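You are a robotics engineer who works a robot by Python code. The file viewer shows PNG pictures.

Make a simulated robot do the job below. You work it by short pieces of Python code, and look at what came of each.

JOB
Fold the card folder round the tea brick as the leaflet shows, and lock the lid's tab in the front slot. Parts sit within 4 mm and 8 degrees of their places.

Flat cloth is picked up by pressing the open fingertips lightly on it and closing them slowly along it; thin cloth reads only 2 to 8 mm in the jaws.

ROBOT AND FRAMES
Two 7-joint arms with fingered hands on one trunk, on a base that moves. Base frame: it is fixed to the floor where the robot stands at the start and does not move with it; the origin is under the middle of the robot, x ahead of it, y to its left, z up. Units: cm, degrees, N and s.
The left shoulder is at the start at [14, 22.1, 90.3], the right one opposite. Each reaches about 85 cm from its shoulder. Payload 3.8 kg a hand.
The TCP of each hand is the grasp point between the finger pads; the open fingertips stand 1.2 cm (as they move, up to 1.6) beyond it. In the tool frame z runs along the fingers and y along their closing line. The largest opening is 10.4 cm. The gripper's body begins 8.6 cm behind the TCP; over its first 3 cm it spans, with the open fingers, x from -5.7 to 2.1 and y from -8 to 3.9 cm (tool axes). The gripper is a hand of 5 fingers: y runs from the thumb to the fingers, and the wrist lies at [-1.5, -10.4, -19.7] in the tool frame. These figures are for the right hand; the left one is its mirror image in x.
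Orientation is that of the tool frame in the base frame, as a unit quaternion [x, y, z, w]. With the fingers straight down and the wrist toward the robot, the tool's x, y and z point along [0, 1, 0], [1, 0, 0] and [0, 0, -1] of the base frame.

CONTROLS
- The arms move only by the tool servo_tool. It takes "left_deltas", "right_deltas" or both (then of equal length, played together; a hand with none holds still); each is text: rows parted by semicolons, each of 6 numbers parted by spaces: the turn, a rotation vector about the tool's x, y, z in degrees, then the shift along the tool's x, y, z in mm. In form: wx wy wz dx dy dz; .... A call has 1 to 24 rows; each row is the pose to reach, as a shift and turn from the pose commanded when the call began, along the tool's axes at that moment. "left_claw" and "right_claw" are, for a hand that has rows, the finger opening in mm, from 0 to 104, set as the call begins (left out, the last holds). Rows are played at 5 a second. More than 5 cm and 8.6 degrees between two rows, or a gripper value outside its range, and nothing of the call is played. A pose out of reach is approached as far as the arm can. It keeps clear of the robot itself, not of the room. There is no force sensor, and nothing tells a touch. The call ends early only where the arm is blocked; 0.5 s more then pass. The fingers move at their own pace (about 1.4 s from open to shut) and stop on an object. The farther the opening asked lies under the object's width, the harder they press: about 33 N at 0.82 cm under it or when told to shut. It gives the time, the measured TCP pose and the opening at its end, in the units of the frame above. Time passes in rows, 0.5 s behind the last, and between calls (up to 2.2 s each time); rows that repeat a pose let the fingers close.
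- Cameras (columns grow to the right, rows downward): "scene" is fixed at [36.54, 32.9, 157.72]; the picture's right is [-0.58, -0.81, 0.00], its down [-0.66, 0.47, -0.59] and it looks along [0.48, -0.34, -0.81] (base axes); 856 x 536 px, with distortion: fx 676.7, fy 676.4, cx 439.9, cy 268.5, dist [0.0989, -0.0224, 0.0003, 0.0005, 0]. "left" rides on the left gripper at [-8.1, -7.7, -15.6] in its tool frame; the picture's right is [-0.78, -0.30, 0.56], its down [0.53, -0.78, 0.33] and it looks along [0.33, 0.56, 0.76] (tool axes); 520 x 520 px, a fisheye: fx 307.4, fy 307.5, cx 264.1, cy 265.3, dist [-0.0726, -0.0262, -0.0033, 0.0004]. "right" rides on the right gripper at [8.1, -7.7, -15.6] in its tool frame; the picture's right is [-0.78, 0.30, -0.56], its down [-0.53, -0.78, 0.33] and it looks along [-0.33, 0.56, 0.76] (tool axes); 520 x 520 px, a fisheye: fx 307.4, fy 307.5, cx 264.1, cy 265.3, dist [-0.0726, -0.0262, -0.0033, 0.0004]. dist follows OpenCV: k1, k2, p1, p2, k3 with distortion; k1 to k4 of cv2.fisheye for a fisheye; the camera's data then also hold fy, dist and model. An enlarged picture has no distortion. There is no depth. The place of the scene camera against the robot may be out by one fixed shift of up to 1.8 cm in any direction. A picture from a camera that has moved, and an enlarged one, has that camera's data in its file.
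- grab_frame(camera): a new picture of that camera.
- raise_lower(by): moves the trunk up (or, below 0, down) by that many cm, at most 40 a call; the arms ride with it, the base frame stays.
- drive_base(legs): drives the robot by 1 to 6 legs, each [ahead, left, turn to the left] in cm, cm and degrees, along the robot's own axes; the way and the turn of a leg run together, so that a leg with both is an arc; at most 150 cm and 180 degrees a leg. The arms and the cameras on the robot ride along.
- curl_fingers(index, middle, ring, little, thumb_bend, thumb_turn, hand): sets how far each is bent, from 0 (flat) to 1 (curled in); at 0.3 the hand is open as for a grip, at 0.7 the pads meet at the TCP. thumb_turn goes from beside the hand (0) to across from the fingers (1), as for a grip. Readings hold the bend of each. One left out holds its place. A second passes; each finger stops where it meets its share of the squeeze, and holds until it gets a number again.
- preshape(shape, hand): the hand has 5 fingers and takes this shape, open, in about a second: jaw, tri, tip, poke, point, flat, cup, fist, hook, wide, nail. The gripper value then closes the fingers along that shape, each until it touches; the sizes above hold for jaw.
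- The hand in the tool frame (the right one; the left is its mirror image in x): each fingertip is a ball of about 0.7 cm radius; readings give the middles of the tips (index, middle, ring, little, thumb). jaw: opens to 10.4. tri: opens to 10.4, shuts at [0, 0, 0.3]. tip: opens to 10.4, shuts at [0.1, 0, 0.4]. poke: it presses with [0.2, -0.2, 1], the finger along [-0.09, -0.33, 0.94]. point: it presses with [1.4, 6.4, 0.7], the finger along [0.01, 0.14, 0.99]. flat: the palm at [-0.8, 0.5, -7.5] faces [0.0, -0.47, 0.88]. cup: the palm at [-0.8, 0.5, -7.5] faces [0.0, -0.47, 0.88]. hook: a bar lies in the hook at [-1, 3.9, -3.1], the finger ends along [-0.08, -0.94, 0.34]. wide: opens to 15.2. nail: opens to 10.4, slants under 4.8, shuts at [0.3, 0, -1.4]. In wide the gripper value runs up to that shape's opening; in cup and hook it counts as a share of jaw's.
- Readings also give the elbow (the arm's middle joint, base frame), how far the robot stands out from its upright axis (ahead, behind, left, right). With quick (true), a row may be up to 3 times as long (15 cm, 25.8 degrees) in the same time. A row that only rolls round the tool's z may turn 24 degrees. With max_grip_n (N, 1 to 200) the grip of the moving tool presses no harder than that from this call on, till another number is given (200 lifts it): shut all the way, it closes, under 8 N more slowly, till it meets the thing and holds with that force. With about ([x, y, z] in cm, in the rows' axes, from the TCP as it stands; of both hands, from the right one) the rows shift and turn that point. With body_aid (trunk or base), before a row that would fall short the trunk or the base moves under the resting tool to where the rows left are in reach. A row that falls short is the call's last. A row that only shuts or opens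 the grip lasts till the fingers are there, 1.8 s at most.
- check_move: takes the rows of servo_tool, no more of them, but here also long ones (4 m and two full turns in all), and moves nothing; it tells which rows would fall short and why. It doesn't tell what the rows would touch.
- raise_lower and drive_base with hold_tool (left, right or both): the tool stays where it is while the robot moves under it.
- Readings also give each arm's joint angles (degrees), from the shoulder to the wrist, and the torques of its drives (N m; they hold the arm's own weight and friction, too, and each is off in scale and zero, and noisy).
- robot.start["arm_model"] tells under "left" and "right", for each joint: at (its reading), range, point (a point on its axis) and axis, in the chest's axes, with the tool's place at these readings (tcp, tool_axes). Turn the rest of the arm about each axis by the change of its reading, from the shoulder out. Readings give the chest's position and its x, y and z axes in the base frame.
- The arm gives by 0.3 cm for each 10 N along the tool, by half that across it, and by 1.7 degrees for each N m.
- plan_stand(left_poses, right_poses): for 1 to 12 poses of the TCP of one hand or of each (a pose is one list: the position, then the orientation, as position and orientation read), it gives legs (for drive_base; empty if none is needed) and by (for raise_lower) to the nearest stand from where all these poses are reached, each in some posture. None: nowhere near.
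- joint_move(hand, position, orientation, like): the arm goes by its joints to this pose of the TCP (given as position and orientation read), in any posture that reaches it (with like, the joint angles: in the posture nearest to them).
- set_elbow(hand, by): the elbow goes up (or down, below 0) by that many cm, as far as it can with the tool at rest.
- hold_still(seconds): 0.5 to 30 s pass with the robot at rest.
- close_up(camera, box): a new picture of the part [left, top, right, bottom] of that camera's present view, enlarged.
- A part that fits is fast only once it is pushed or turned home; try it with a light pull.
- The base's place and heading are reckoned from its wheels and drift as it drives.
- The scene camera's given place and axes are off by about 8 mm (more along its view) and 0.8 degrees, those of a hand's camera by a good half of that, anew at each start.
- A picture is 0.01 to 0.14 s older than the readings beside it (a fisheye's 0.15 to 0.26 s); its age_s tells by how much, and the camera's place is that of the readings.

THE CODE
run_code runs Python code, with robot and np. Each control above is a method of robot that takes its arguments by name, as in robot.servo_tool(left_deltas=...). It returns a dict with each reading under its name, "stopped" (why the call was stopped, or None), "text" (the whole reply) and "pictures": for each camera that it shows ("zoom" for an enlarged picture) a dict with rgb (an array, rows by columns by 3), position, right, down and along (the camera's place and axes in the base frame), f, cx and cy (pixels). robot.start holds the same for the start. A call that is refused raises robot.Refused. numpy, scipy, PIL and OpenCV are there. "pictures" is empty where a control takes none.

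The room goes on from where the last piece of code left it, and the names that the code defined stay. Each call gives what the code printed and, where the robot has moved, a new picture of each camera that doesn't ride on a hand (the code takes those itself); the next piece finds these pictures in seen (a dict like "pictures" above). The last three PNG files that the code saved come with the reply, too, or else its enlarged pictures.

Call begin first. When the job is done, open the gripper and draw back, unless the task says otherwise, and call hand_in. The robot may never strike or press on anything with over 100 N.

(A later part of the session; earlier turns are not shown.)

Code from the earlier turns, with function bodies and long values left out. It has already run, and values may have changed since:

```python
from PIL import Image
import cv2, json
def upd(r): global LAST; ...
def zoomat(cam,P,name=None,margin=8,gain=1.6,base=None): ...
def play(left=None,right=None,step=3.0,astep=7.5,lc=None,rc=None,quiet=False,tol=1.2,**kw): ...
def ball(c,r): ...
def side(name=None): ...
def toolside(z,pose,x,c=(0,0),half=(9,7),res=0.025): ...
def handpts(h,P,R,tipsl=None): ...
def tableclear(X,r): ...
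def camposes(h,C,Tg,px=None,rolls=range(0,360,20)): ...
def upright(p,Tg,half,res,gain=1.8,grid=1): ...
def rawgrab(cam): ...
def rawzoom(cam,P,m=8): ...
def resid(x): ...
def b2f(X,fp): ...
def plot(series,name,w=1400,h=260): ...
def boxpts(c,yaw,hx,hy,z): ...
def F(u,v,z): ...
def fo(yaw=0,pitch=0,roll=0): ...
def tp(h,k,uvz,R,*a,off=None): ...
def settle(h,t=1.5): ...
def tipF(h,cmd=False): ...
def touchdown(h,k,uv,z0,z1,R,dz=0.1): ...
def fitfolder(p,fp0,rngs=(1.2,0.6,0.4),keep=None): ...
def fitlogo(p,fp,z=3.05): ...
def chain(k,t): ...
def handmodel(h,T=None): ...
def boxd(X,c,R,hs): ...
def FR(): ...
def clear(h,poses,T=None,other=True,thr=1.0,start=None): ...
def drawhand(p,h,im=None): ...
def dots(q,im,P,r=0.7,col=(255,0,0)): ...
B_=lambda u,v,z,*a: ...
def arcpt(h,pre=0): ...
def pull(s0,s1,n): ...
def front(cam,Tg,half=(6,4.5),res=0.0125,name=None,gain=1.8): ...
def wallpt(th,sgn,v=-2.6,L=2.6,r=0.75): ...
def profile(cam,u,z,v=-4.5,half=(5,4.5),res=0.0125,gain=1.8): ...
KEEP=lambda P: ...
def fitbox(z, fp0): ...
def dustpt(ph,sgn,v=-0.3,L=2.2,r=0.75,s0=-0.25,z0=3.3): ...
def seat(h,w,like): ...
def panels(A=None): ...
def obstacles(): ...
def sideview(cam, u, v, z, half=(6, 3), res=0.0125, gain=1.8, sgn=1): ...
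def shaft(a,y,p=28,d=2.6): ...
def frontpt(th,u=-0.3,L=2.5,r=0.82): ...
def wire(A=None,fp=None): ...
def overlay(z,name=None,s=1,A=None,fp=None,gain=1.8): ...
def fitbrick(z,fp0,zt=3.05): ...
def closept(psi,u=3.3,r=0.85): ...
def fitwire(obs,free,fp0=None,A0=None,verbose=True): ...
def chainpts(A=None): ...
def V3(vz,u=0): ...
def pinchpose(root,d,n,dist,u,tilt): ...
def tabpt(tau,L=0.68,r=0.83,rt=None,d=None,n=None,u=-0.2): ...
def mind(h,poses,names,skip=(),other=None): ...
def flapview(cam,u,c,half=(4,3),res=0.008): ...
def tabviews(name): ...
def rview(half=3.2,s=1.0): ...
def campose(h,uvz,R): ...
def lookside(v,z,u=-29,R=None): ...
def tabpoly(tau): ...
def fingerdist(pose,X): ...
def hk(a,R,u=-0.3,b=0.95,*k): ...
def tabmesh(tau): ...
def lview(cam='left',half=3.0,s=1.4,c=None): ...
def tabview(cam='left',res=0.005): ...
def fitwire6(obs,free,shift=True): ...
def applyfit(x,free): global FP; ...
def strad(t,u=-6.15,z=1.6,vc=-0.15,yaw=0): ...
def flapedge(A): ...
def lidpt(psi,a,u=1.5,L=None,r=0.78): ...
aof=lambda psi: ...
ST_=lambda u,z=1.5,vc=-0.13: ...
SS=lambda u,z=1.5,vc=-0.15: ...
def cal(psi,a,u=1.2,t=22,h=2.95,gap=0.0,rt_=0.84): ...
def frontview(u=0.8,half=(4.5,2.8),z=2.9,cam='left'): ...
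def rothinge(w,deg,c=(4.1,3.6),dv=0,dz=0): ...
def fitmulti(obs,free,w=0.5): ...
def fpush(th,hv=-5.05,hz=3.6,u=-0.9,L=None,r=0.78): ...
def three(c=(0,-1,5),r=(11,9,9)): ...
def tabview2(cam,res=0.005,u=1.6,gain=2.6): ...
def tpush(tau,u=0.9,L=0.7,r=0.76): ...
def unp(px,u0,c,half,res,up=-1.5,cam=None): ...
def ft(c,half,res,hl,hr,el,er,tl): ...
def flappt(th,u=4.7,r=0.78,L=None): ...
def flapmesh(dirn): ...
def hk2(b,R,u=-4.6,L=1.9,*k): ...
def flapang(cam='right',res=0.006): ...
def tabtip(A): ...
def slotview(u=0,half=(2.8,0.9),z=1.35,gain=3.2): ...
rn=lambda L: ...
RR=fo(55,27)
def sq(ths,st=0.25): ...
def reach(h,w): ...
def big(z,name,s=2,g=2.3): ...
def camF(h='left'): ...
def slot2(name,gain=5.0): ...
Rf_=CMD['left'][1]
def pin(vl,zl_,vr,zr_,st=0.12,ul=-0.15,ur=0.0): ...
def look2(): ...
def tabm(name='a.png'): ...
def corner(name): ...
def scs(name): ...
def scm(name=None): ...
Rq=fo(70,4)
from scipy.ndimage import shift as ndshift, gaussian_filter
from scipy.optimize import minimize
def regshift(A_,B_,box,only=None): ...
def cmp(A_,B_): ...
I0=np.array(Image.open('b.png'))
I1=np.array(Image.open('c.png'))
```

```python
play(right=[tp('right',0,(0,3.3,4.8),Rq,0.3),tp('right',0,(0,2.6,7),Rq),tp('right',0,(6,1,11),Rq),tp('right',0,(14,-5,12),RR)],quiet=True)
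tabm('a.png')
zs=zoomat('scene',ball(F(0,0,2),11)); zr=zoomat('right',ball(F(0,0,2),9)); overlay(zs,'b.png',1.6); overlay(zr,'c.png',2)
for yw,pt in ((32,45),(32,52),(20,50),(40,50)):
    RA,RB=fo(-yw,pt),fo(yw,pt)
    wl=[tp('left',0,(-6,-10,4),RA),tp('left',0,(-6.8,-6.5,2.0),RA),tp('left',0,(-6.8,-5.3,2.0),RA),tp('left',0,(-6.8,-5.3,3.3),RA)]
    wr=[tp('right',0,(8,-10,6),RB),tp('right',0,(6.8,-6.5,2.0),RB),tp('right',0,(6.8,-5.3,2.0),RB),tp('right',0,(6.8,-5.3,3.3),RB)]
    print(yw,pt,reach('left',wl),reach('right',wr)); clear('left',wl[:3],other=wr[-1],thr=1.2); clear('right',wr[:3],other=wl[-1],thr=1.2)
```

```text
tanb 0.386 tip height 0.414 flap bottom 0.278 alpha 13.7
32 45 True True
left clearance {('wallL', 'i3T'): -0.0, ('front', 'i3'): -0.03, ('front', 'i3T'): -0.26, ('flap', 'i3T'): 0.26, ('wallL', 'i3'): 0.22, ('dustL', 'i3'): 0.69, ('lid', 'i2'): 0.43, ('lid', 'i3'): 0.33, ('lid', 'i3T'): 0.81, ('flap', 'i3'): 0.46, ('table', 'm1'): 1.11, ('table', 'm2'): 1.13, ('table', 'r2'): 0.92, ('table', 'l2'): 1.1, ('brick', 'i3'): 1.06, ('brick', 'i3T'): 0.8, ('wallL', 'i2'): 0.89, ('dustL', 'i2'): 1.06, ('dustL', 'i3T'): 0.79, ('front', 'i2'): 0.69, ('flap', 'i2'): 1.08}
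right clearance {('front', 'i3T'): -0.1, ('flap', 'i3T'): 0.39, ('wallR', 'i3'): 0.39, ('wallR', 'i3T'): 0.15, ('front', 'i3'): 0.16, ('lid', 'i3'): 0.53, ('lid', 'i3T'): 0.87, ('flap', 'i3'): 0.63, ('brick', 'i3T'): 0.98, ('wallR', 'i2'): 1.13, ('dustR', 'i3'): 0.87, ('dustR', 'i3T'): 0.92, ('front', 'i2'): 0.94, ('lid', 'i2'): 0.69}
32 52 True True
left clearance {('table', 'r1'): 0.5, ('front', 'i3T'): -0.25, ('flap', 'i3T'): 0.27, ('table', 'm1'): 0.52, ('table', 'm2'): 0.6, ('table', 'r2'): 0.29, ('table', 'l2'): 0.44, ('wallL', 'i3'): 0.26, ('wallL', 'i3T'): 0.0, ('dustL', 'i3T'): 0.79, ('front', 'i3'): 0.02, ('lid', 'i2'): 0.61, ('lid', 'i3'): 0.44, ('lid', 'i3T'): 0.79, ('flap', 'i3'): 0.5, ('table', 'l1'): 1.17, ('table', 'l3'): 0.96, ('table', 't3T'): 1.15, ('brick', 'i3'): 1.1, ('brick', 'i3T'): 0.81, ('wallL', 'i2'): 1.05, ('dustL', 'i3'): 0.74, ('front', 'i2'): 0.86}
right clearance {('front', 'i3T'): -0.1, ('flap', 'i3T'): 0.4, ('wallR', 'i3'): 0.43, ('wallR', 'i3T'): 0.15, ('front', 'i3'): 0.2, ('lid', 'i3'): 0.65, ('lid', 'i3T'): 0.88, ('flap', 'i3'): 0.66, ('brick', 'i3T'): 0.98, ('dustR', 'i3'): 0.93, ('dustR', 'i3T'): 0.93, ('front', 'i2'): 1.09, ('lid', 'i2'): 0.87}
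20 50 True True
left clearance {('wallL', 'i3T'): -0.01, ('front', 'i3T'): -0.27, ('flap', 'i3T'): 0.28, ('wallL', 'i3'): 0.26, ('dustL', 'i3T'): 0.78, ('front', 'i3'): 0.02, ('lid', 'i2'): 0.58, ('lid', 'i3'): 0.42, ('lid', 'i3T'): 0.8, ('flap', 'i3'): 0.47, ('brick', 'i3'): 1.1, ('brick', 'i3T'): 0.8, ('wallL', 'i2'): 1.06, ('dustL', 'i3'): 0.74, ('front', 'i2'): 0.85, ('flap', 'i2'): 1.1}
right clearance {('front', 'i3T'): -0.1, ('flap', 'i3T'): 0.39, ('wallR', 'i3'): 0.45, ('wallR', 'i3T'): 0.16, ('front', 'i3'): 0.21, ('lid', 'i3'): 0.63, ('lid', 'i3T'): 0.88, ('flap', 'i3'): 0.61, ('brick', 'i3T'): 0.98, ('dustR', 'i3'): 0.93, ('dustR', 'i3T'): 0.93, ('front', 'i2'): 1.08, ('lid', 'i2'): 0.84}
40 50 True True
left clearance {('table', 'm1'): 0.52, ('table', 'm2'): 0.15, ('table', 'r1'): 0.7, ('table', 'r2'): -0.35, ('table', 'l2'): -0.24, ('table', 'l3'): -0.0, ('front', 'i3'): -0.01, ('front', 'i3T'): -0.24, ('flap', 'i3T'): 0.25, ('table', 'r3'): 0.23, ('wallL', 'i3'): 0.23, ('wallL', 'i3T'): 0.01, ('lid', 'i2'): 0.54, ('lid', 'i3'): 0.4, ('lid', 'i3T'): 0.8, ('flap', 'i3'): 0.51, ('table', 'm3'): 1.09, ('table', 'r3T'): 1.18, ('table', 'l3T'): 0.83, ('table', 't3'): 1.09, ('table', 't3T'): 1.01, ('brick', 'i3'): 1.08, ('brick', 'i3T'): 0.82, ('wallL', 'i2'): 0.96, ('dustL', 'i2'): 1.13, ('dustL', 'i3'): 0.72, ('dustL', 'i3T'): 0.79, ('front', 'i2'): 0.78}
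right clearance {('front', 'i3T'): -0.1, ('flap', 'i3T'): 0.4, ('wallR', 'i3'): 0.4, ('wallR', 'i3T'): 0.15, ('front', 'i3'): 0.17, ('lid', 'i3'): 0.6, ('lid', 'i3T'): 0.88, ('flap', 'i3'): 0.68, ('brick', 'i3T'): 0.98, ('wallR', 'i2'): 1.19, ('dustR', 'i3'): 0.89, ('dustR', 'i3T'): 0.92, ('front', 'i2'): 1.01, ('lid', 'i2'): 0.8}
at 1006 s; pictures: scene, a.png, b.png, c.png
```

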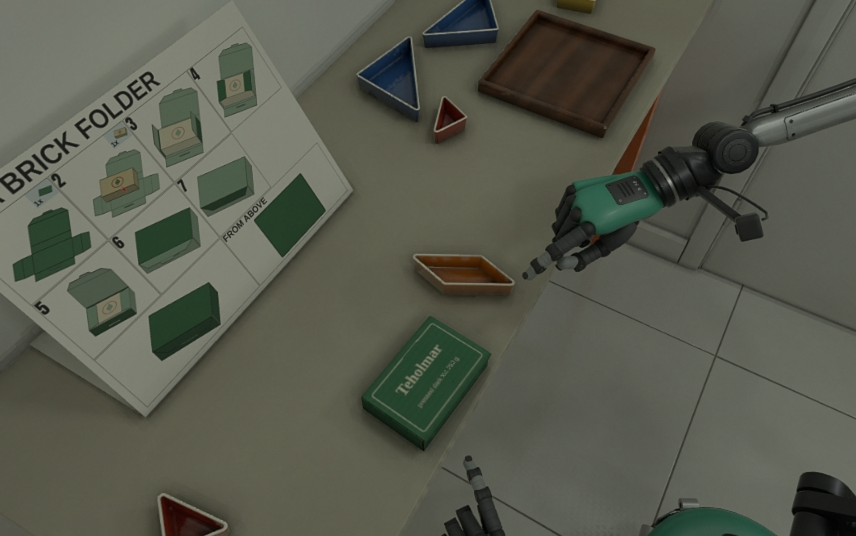

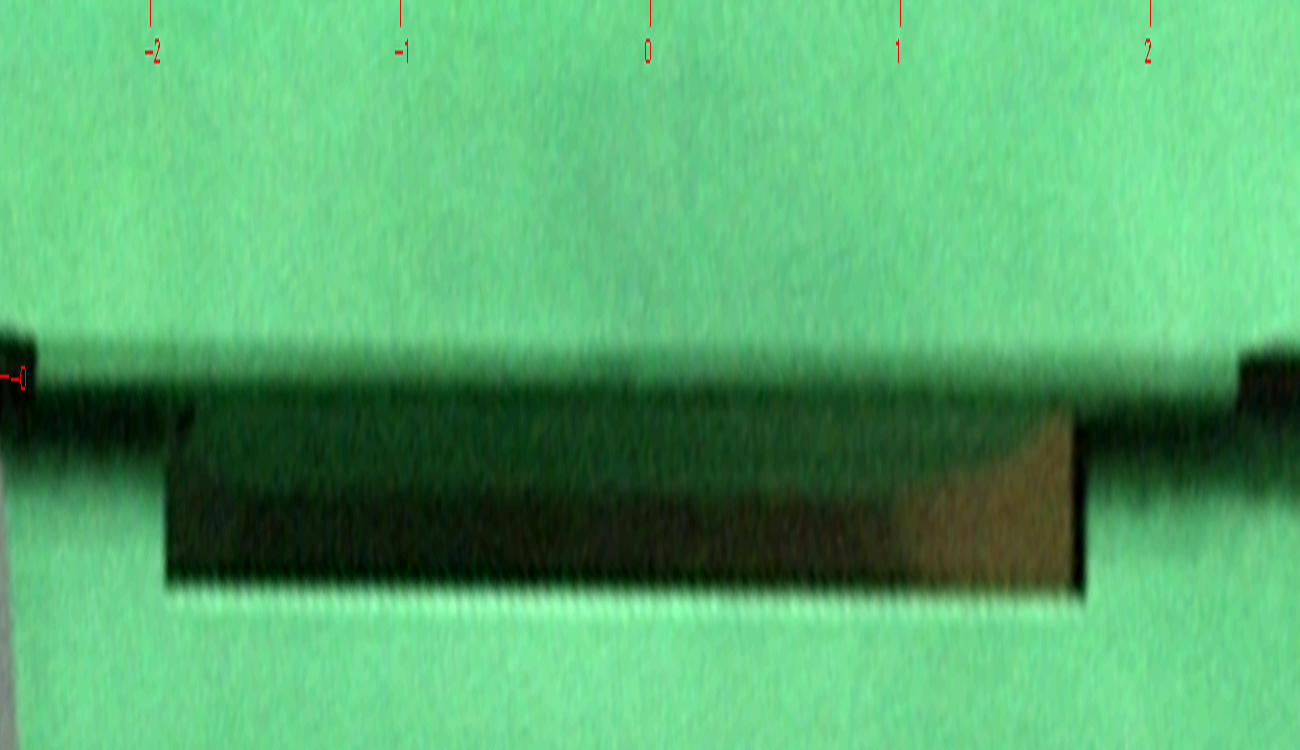

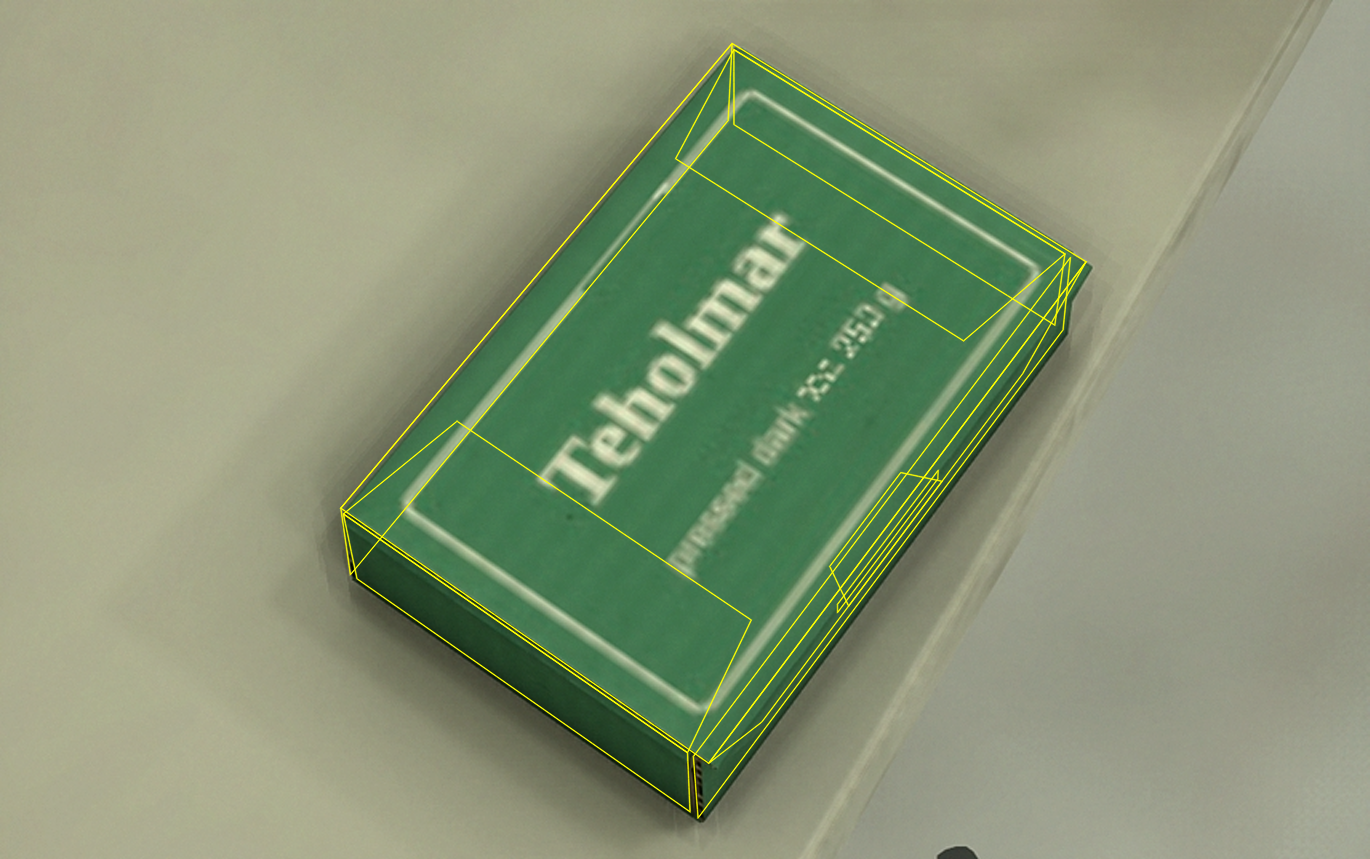

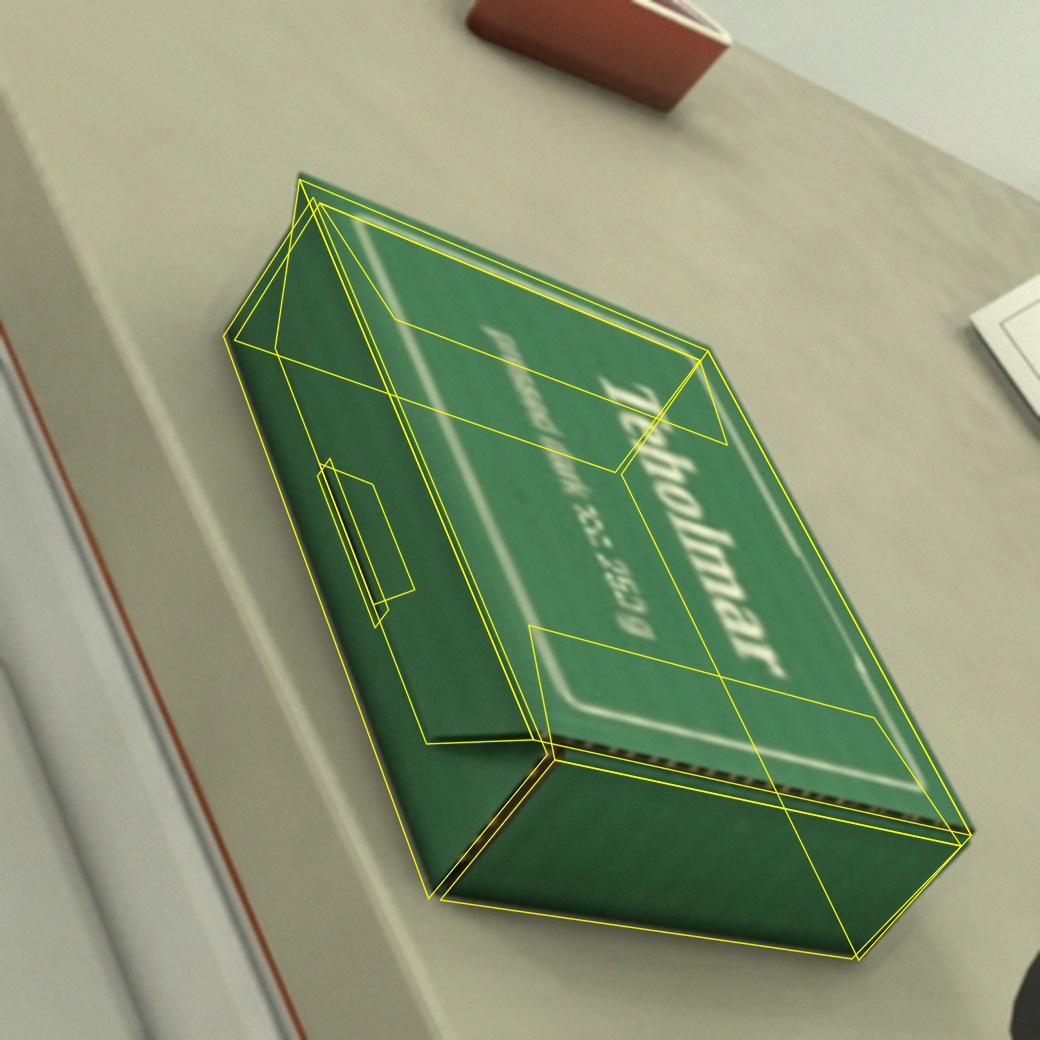

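```python
RA,RB=fo(-20,50),fo(20,50)
wl=[tp('left',0,(-5,-10.5,1),Rf_),tp('left',0,(-6,-10,4),RA),tp('left',0,(-6.7,-6.6,1.9),RA,1.0)]
wr=[tp('right',0,(10,-9,9),RR),tp('right',0,(8,-10,5),RB),tp('right',0,(6.6,-6.6,1.9),RB,1.0)]
clear('left',wl,other=wr[-1][:2],thr=1.2); clear('right',wr,other=wl[-1][:2],thr=1.2)
play(left=wl,right=wr)
print(tipF('left')[0],tipF('right')[0])
def both(ul,ur,vl,vr,zl_,zr_,st=0.12):
    play(left=[tp('left',0,(ul,vl,zl_),RA,st)],right=[tp('right',0,(ur,vr,zr_),RB,st)]); print(tipF('left')[0],tipF('right')[0])
def look3():
    Image.fromarray(profile('left',-3.2,2.0,v=-4.8,half=(5.4,2.6),res=0.008,gain=2.8)).save('a.png')
    Image.fromarray(profile('right',3.2,2.0,v=-4.8,half=(5.4,2.6),res=0.008,gain=2.8)).save('b.png')
    z=zoomat('scene',ball(F(0,-2,2),10)); big(z,'c.png',1.6,2.1)
look3()
```

```text
left clearance {('front', 'i3T'): 1.03, ('flap', 'i3T'): 1.02}
right clearance {('front', 'i3T'): 1.2, ('flap', 'i3T'): 1.15}
left T [58.18 -7.47 75.03] err [-0.1  -0.05  0.04] rot [-0.06 -0.11  0.05] open 0.0 q [  -8.   17.  -10.  101.  125.  -14. -113.]
right T [ 56.3  -25.91  74.95] err [ 0.13  0.08 -0.06] rot [0.07 0.19 0.31] open 0.01 q [-16.  -4. -12. 104. -42.   6.  34.]
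[-6.6  -6.59  2.01] [ 6.5  -6.54  1.84]
at 1010 s; pictures: scene, a.png, b.png, c.png
```

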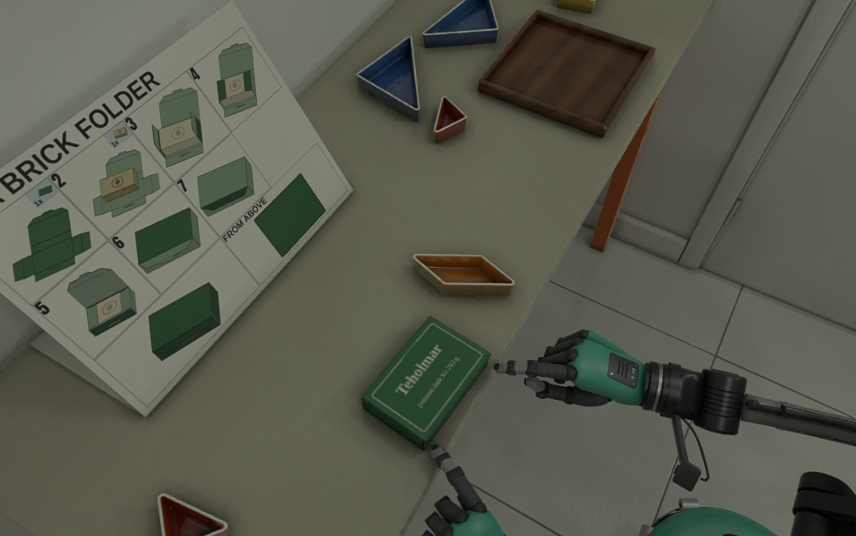

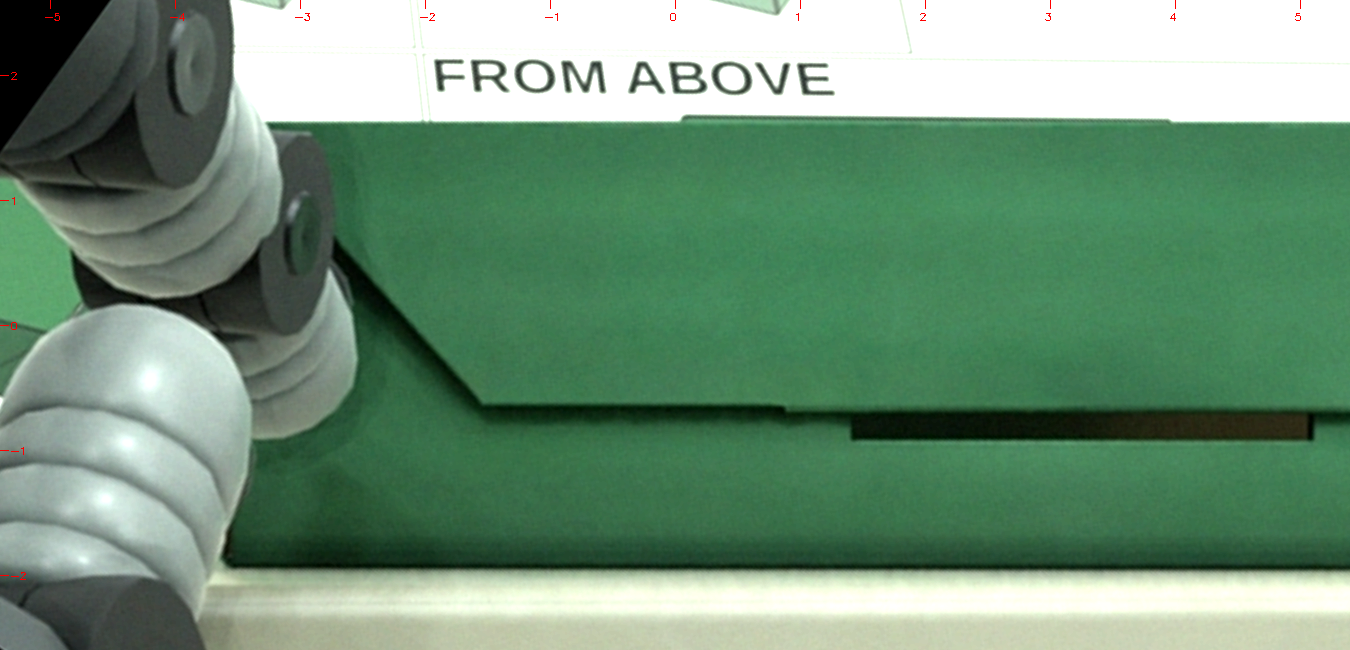

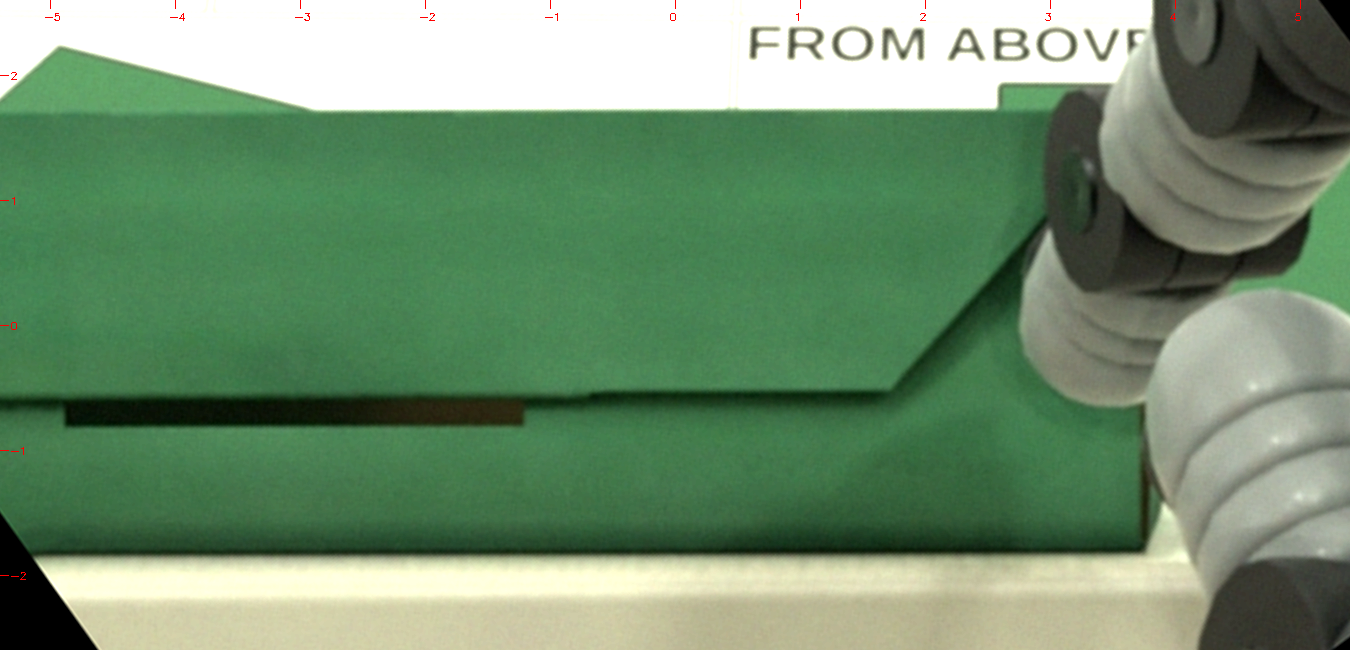

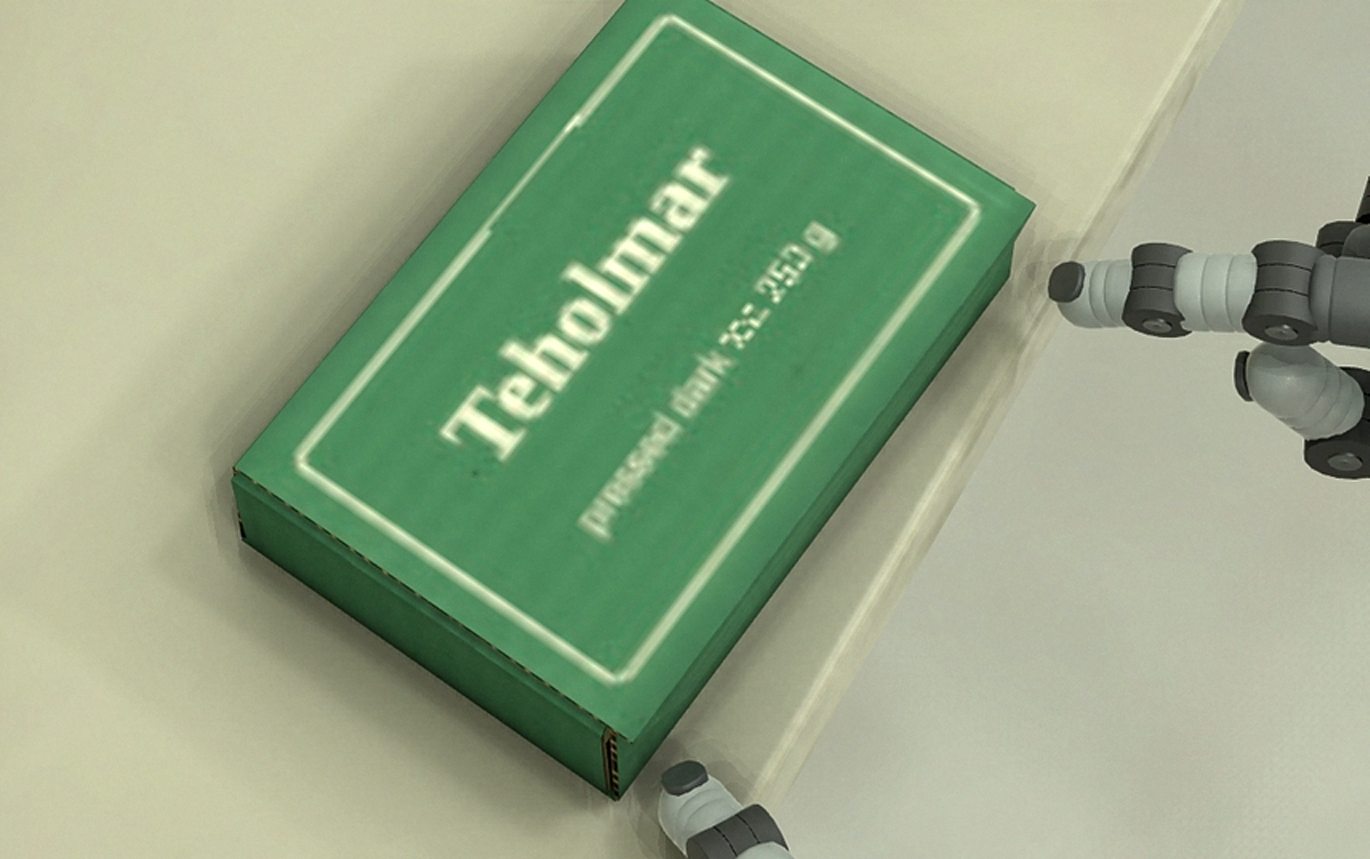

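```python
both(-6.7,6.6,-5.38,-5.42,1.85,1.9,0.25)
both(-6.68,6.58,-5.33,-5.37,2.55,2.6,0.12)
look3()
```

```text
left T [59.57 -7.69 75.01] err [ 0.08 -0.14  0.07] rot [-0.06 -0.11  0.05] open 9.61 q [  -6.   16.  -11.   99.  125.  -13. -113.]
right T [ 57.3  -26.04  75.07] err [-0.04  0.07  0.06] rot [0.07 0.19 0.31] open 9.6 q [-13.  -2. -13. 103. -32.   5.  26.]
[-6.45 -5.22  1.99] [ 6.64 -5.59  1.93]
left T [59.58 -7.55 75.67] err [0.04 0.02 0.03] rot [-0.06 -0.11  0.05] open 9.61 q [  -6.   19.  -13.  100.  127.  -11. -113.]
right T [ 57.38 -26.08  75.61] err [-0.02  0.01 -0.1 ] rot [0.21 0.11 0.19] open 0.02 q [-13.  -1. -14. 104. -28.   3.  22.]
[-6.68 -5.27  2.43] [ 6.7  -5.51  2.48]
at 1013 s; pictures: scene, a.png, b.png, c.png
```

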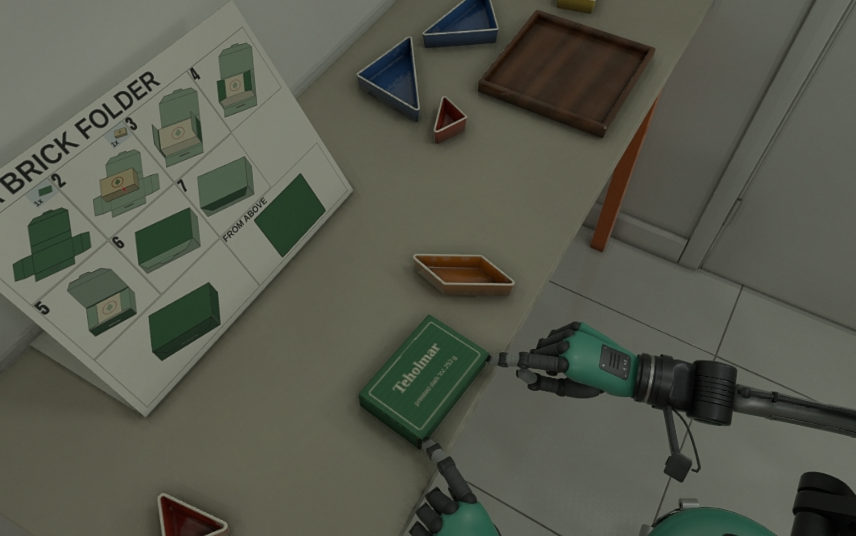

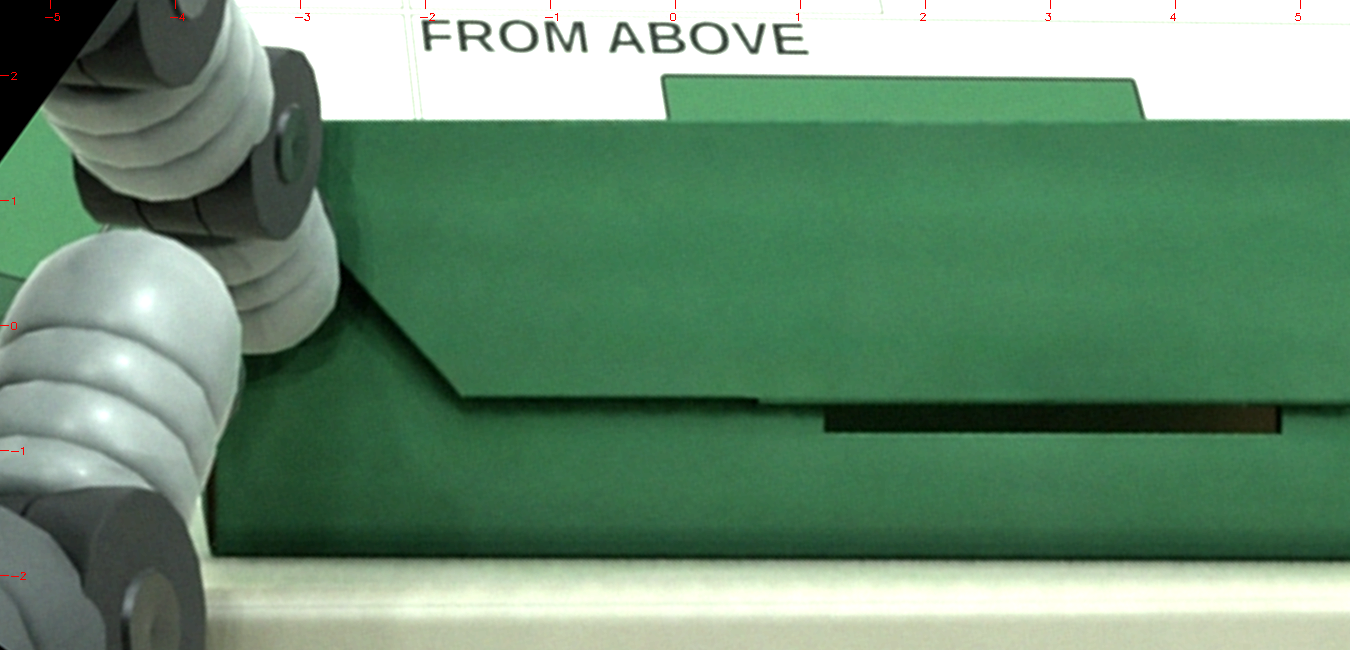

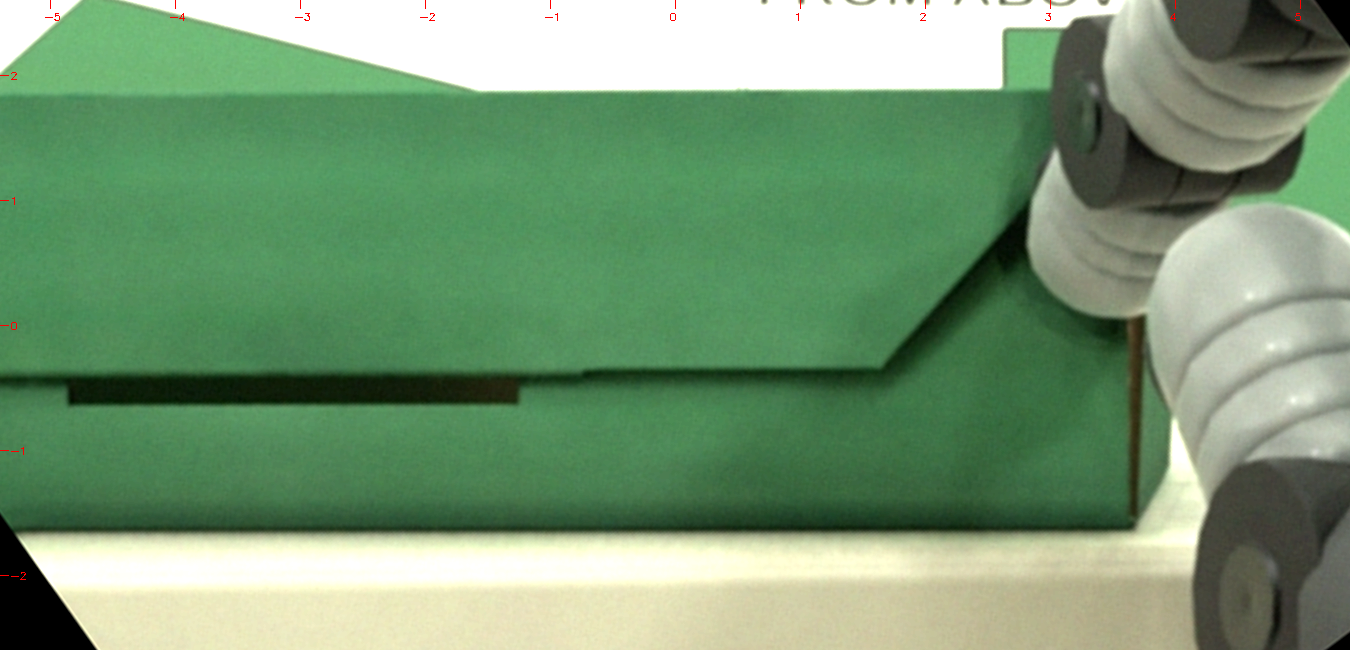

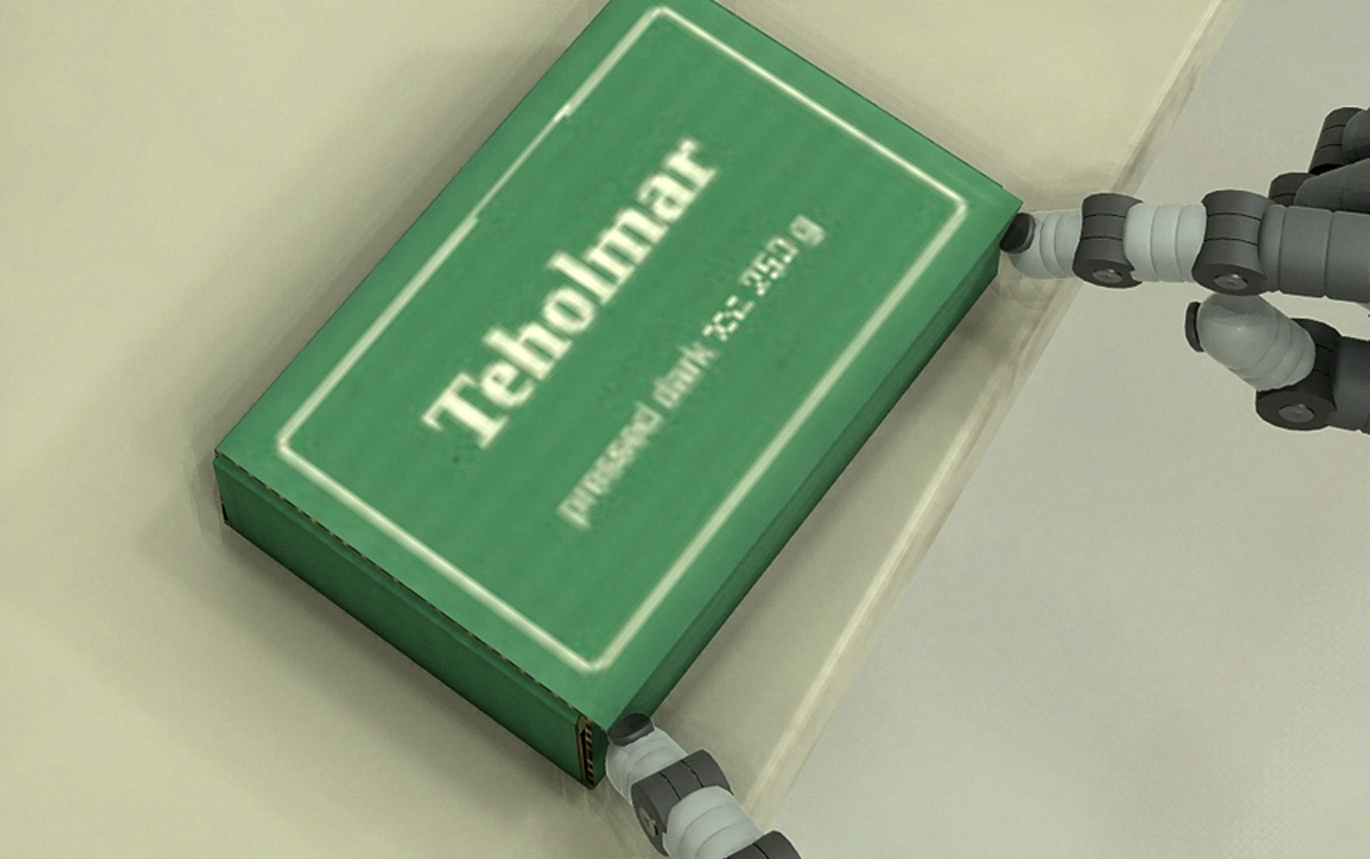

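```python
both(-6.66,6.52,-5.28,-5.28,3.15,3.2,0.12)
look3()
```

```text
left T [59.51 -7.67 76.19] err [-0.08 -0.07 -0.05] rot [0.   0.03 0.04] open 9.61 q [  -6.   20.  -13.  101.  127.  -10. -112.]
right T [ 57.45 -26.1   76.24] err [-0.04 -0.06 -0.07] rot [0.06 0.12 0.13] open 9.59 q [-13.  -1. -14. 105. -28.   2.  22.]
[-6.65 -5.31  2.98] [ 6.7  -5.44  3.11]
at 1014 s; pictures: scene, a.png, b.png, c.png
```

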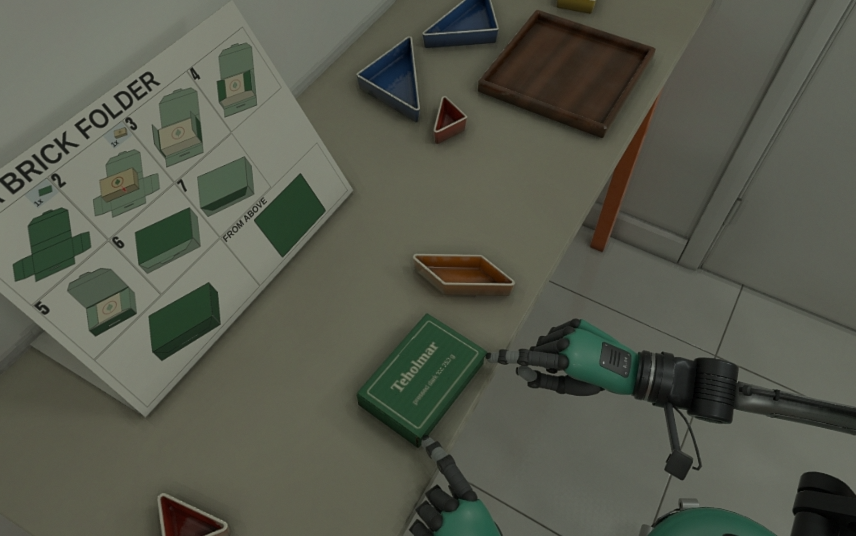

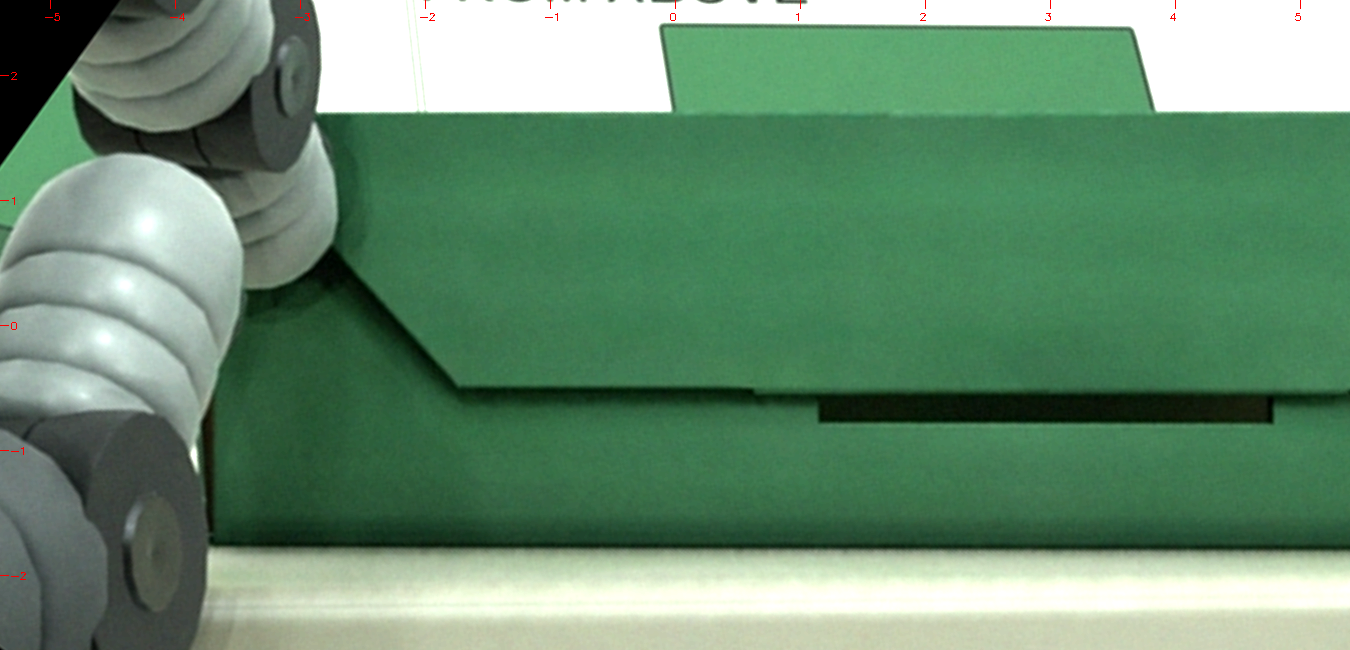

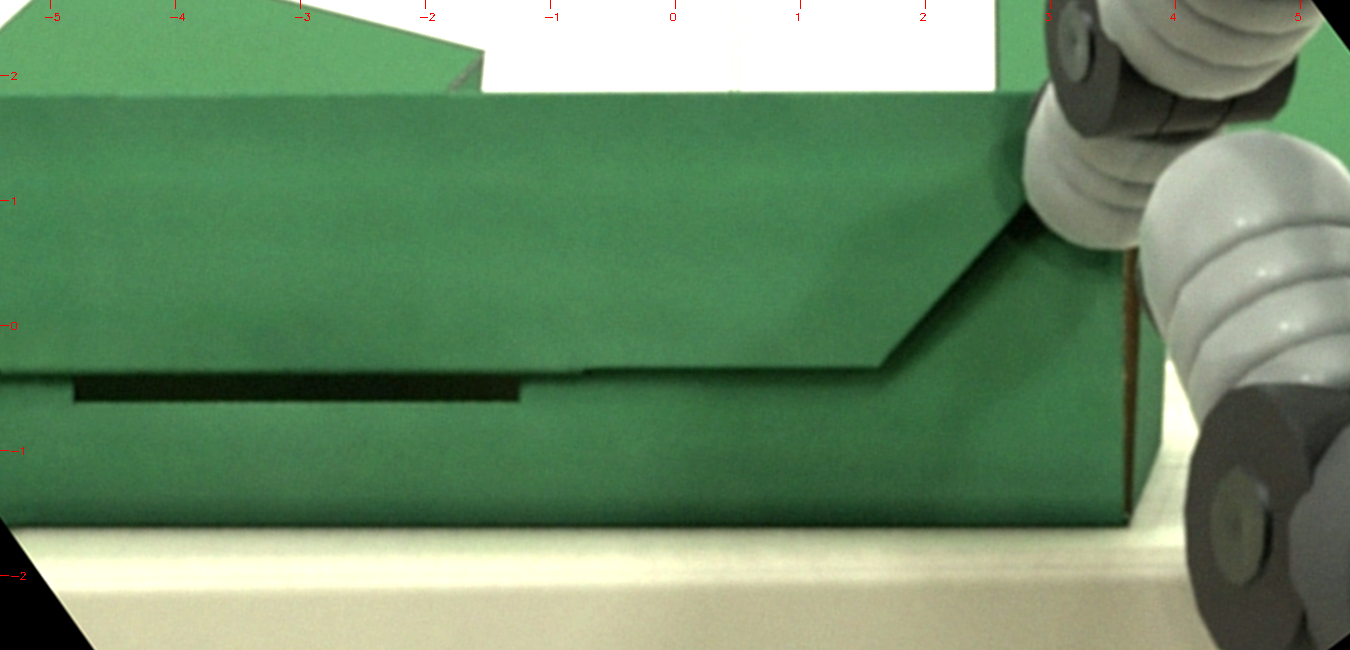

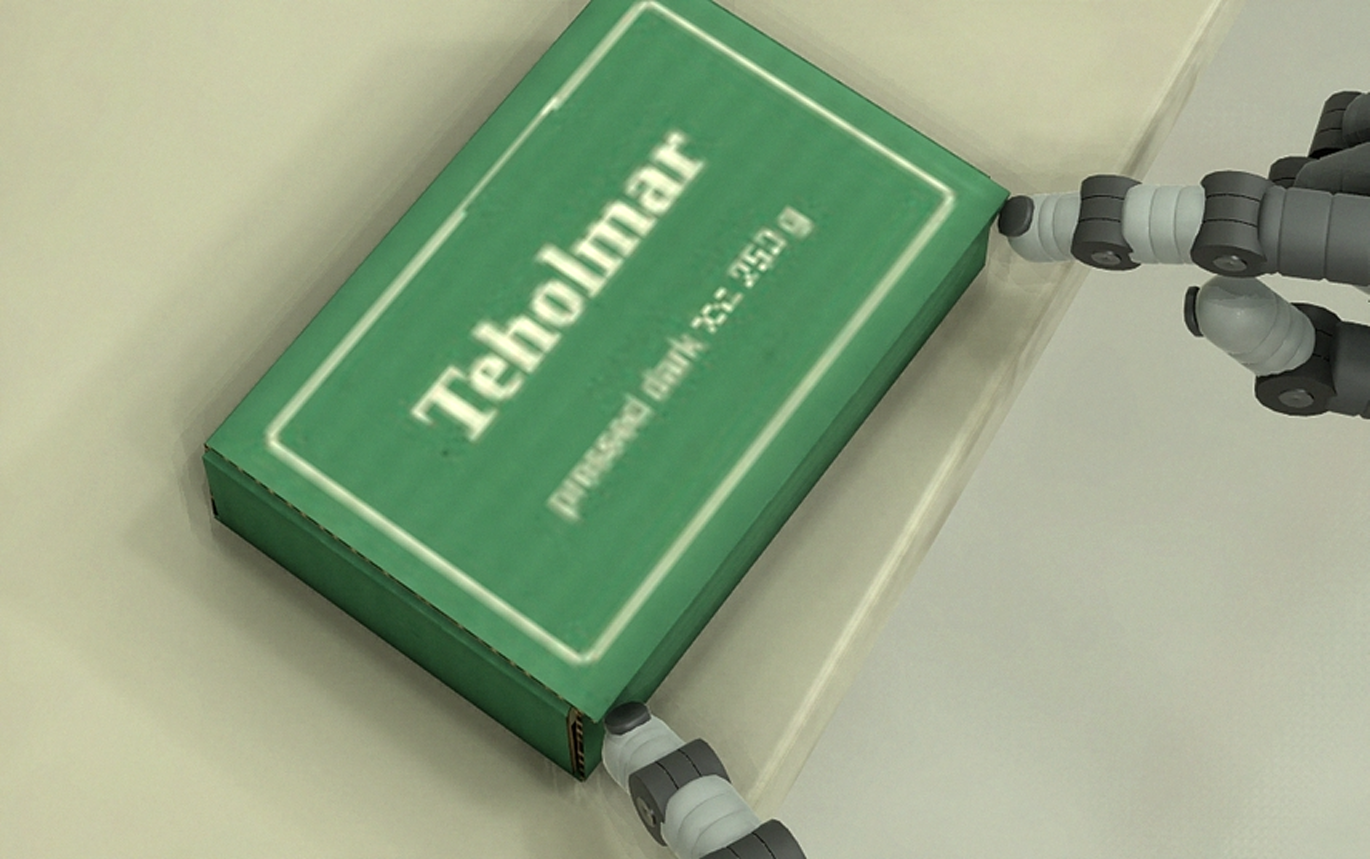

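```python
play(left=[tp('left',0,(-6.7,-6.5,3.2),RA,0.4),tp('left',0,(-6,-10,4),RA),tp('left',0,(-5,-10.5,1),Rf_),tp('left',0,(-4.5,-9.8,-1.0),Rf_)],right=[tp('right',0,(6.6,-6.5,3.2),RB,0.4),tp('right',0,(8,-10,5),RB),tp('right',0,(10,-9,9),RR),tp('right',0,(14,-5,12),RR)])
upd(robot.hold_still(seconds=0.6))
zs,zl,zr=three((0,0.6,2),(11,9,9))
```

```text
left T [56.8  -9.56 71.  ] err [ 0.08  0.09 -0.19] rot [-0.09  0.08 -0.33] open 9.61 q [  -1.    4.   -0.   74.  135.  -54. -135.]
right T [ 57.98 -36.47  87.15] err [-0.05 -0.1   0.04] rot [-0.15  0.01  0.27] open 0.0 q [ 54.  74. -68. 114. 106. -15. -38.]
at 1019 s; pictures: scene, a.png, b.png, c.png
```

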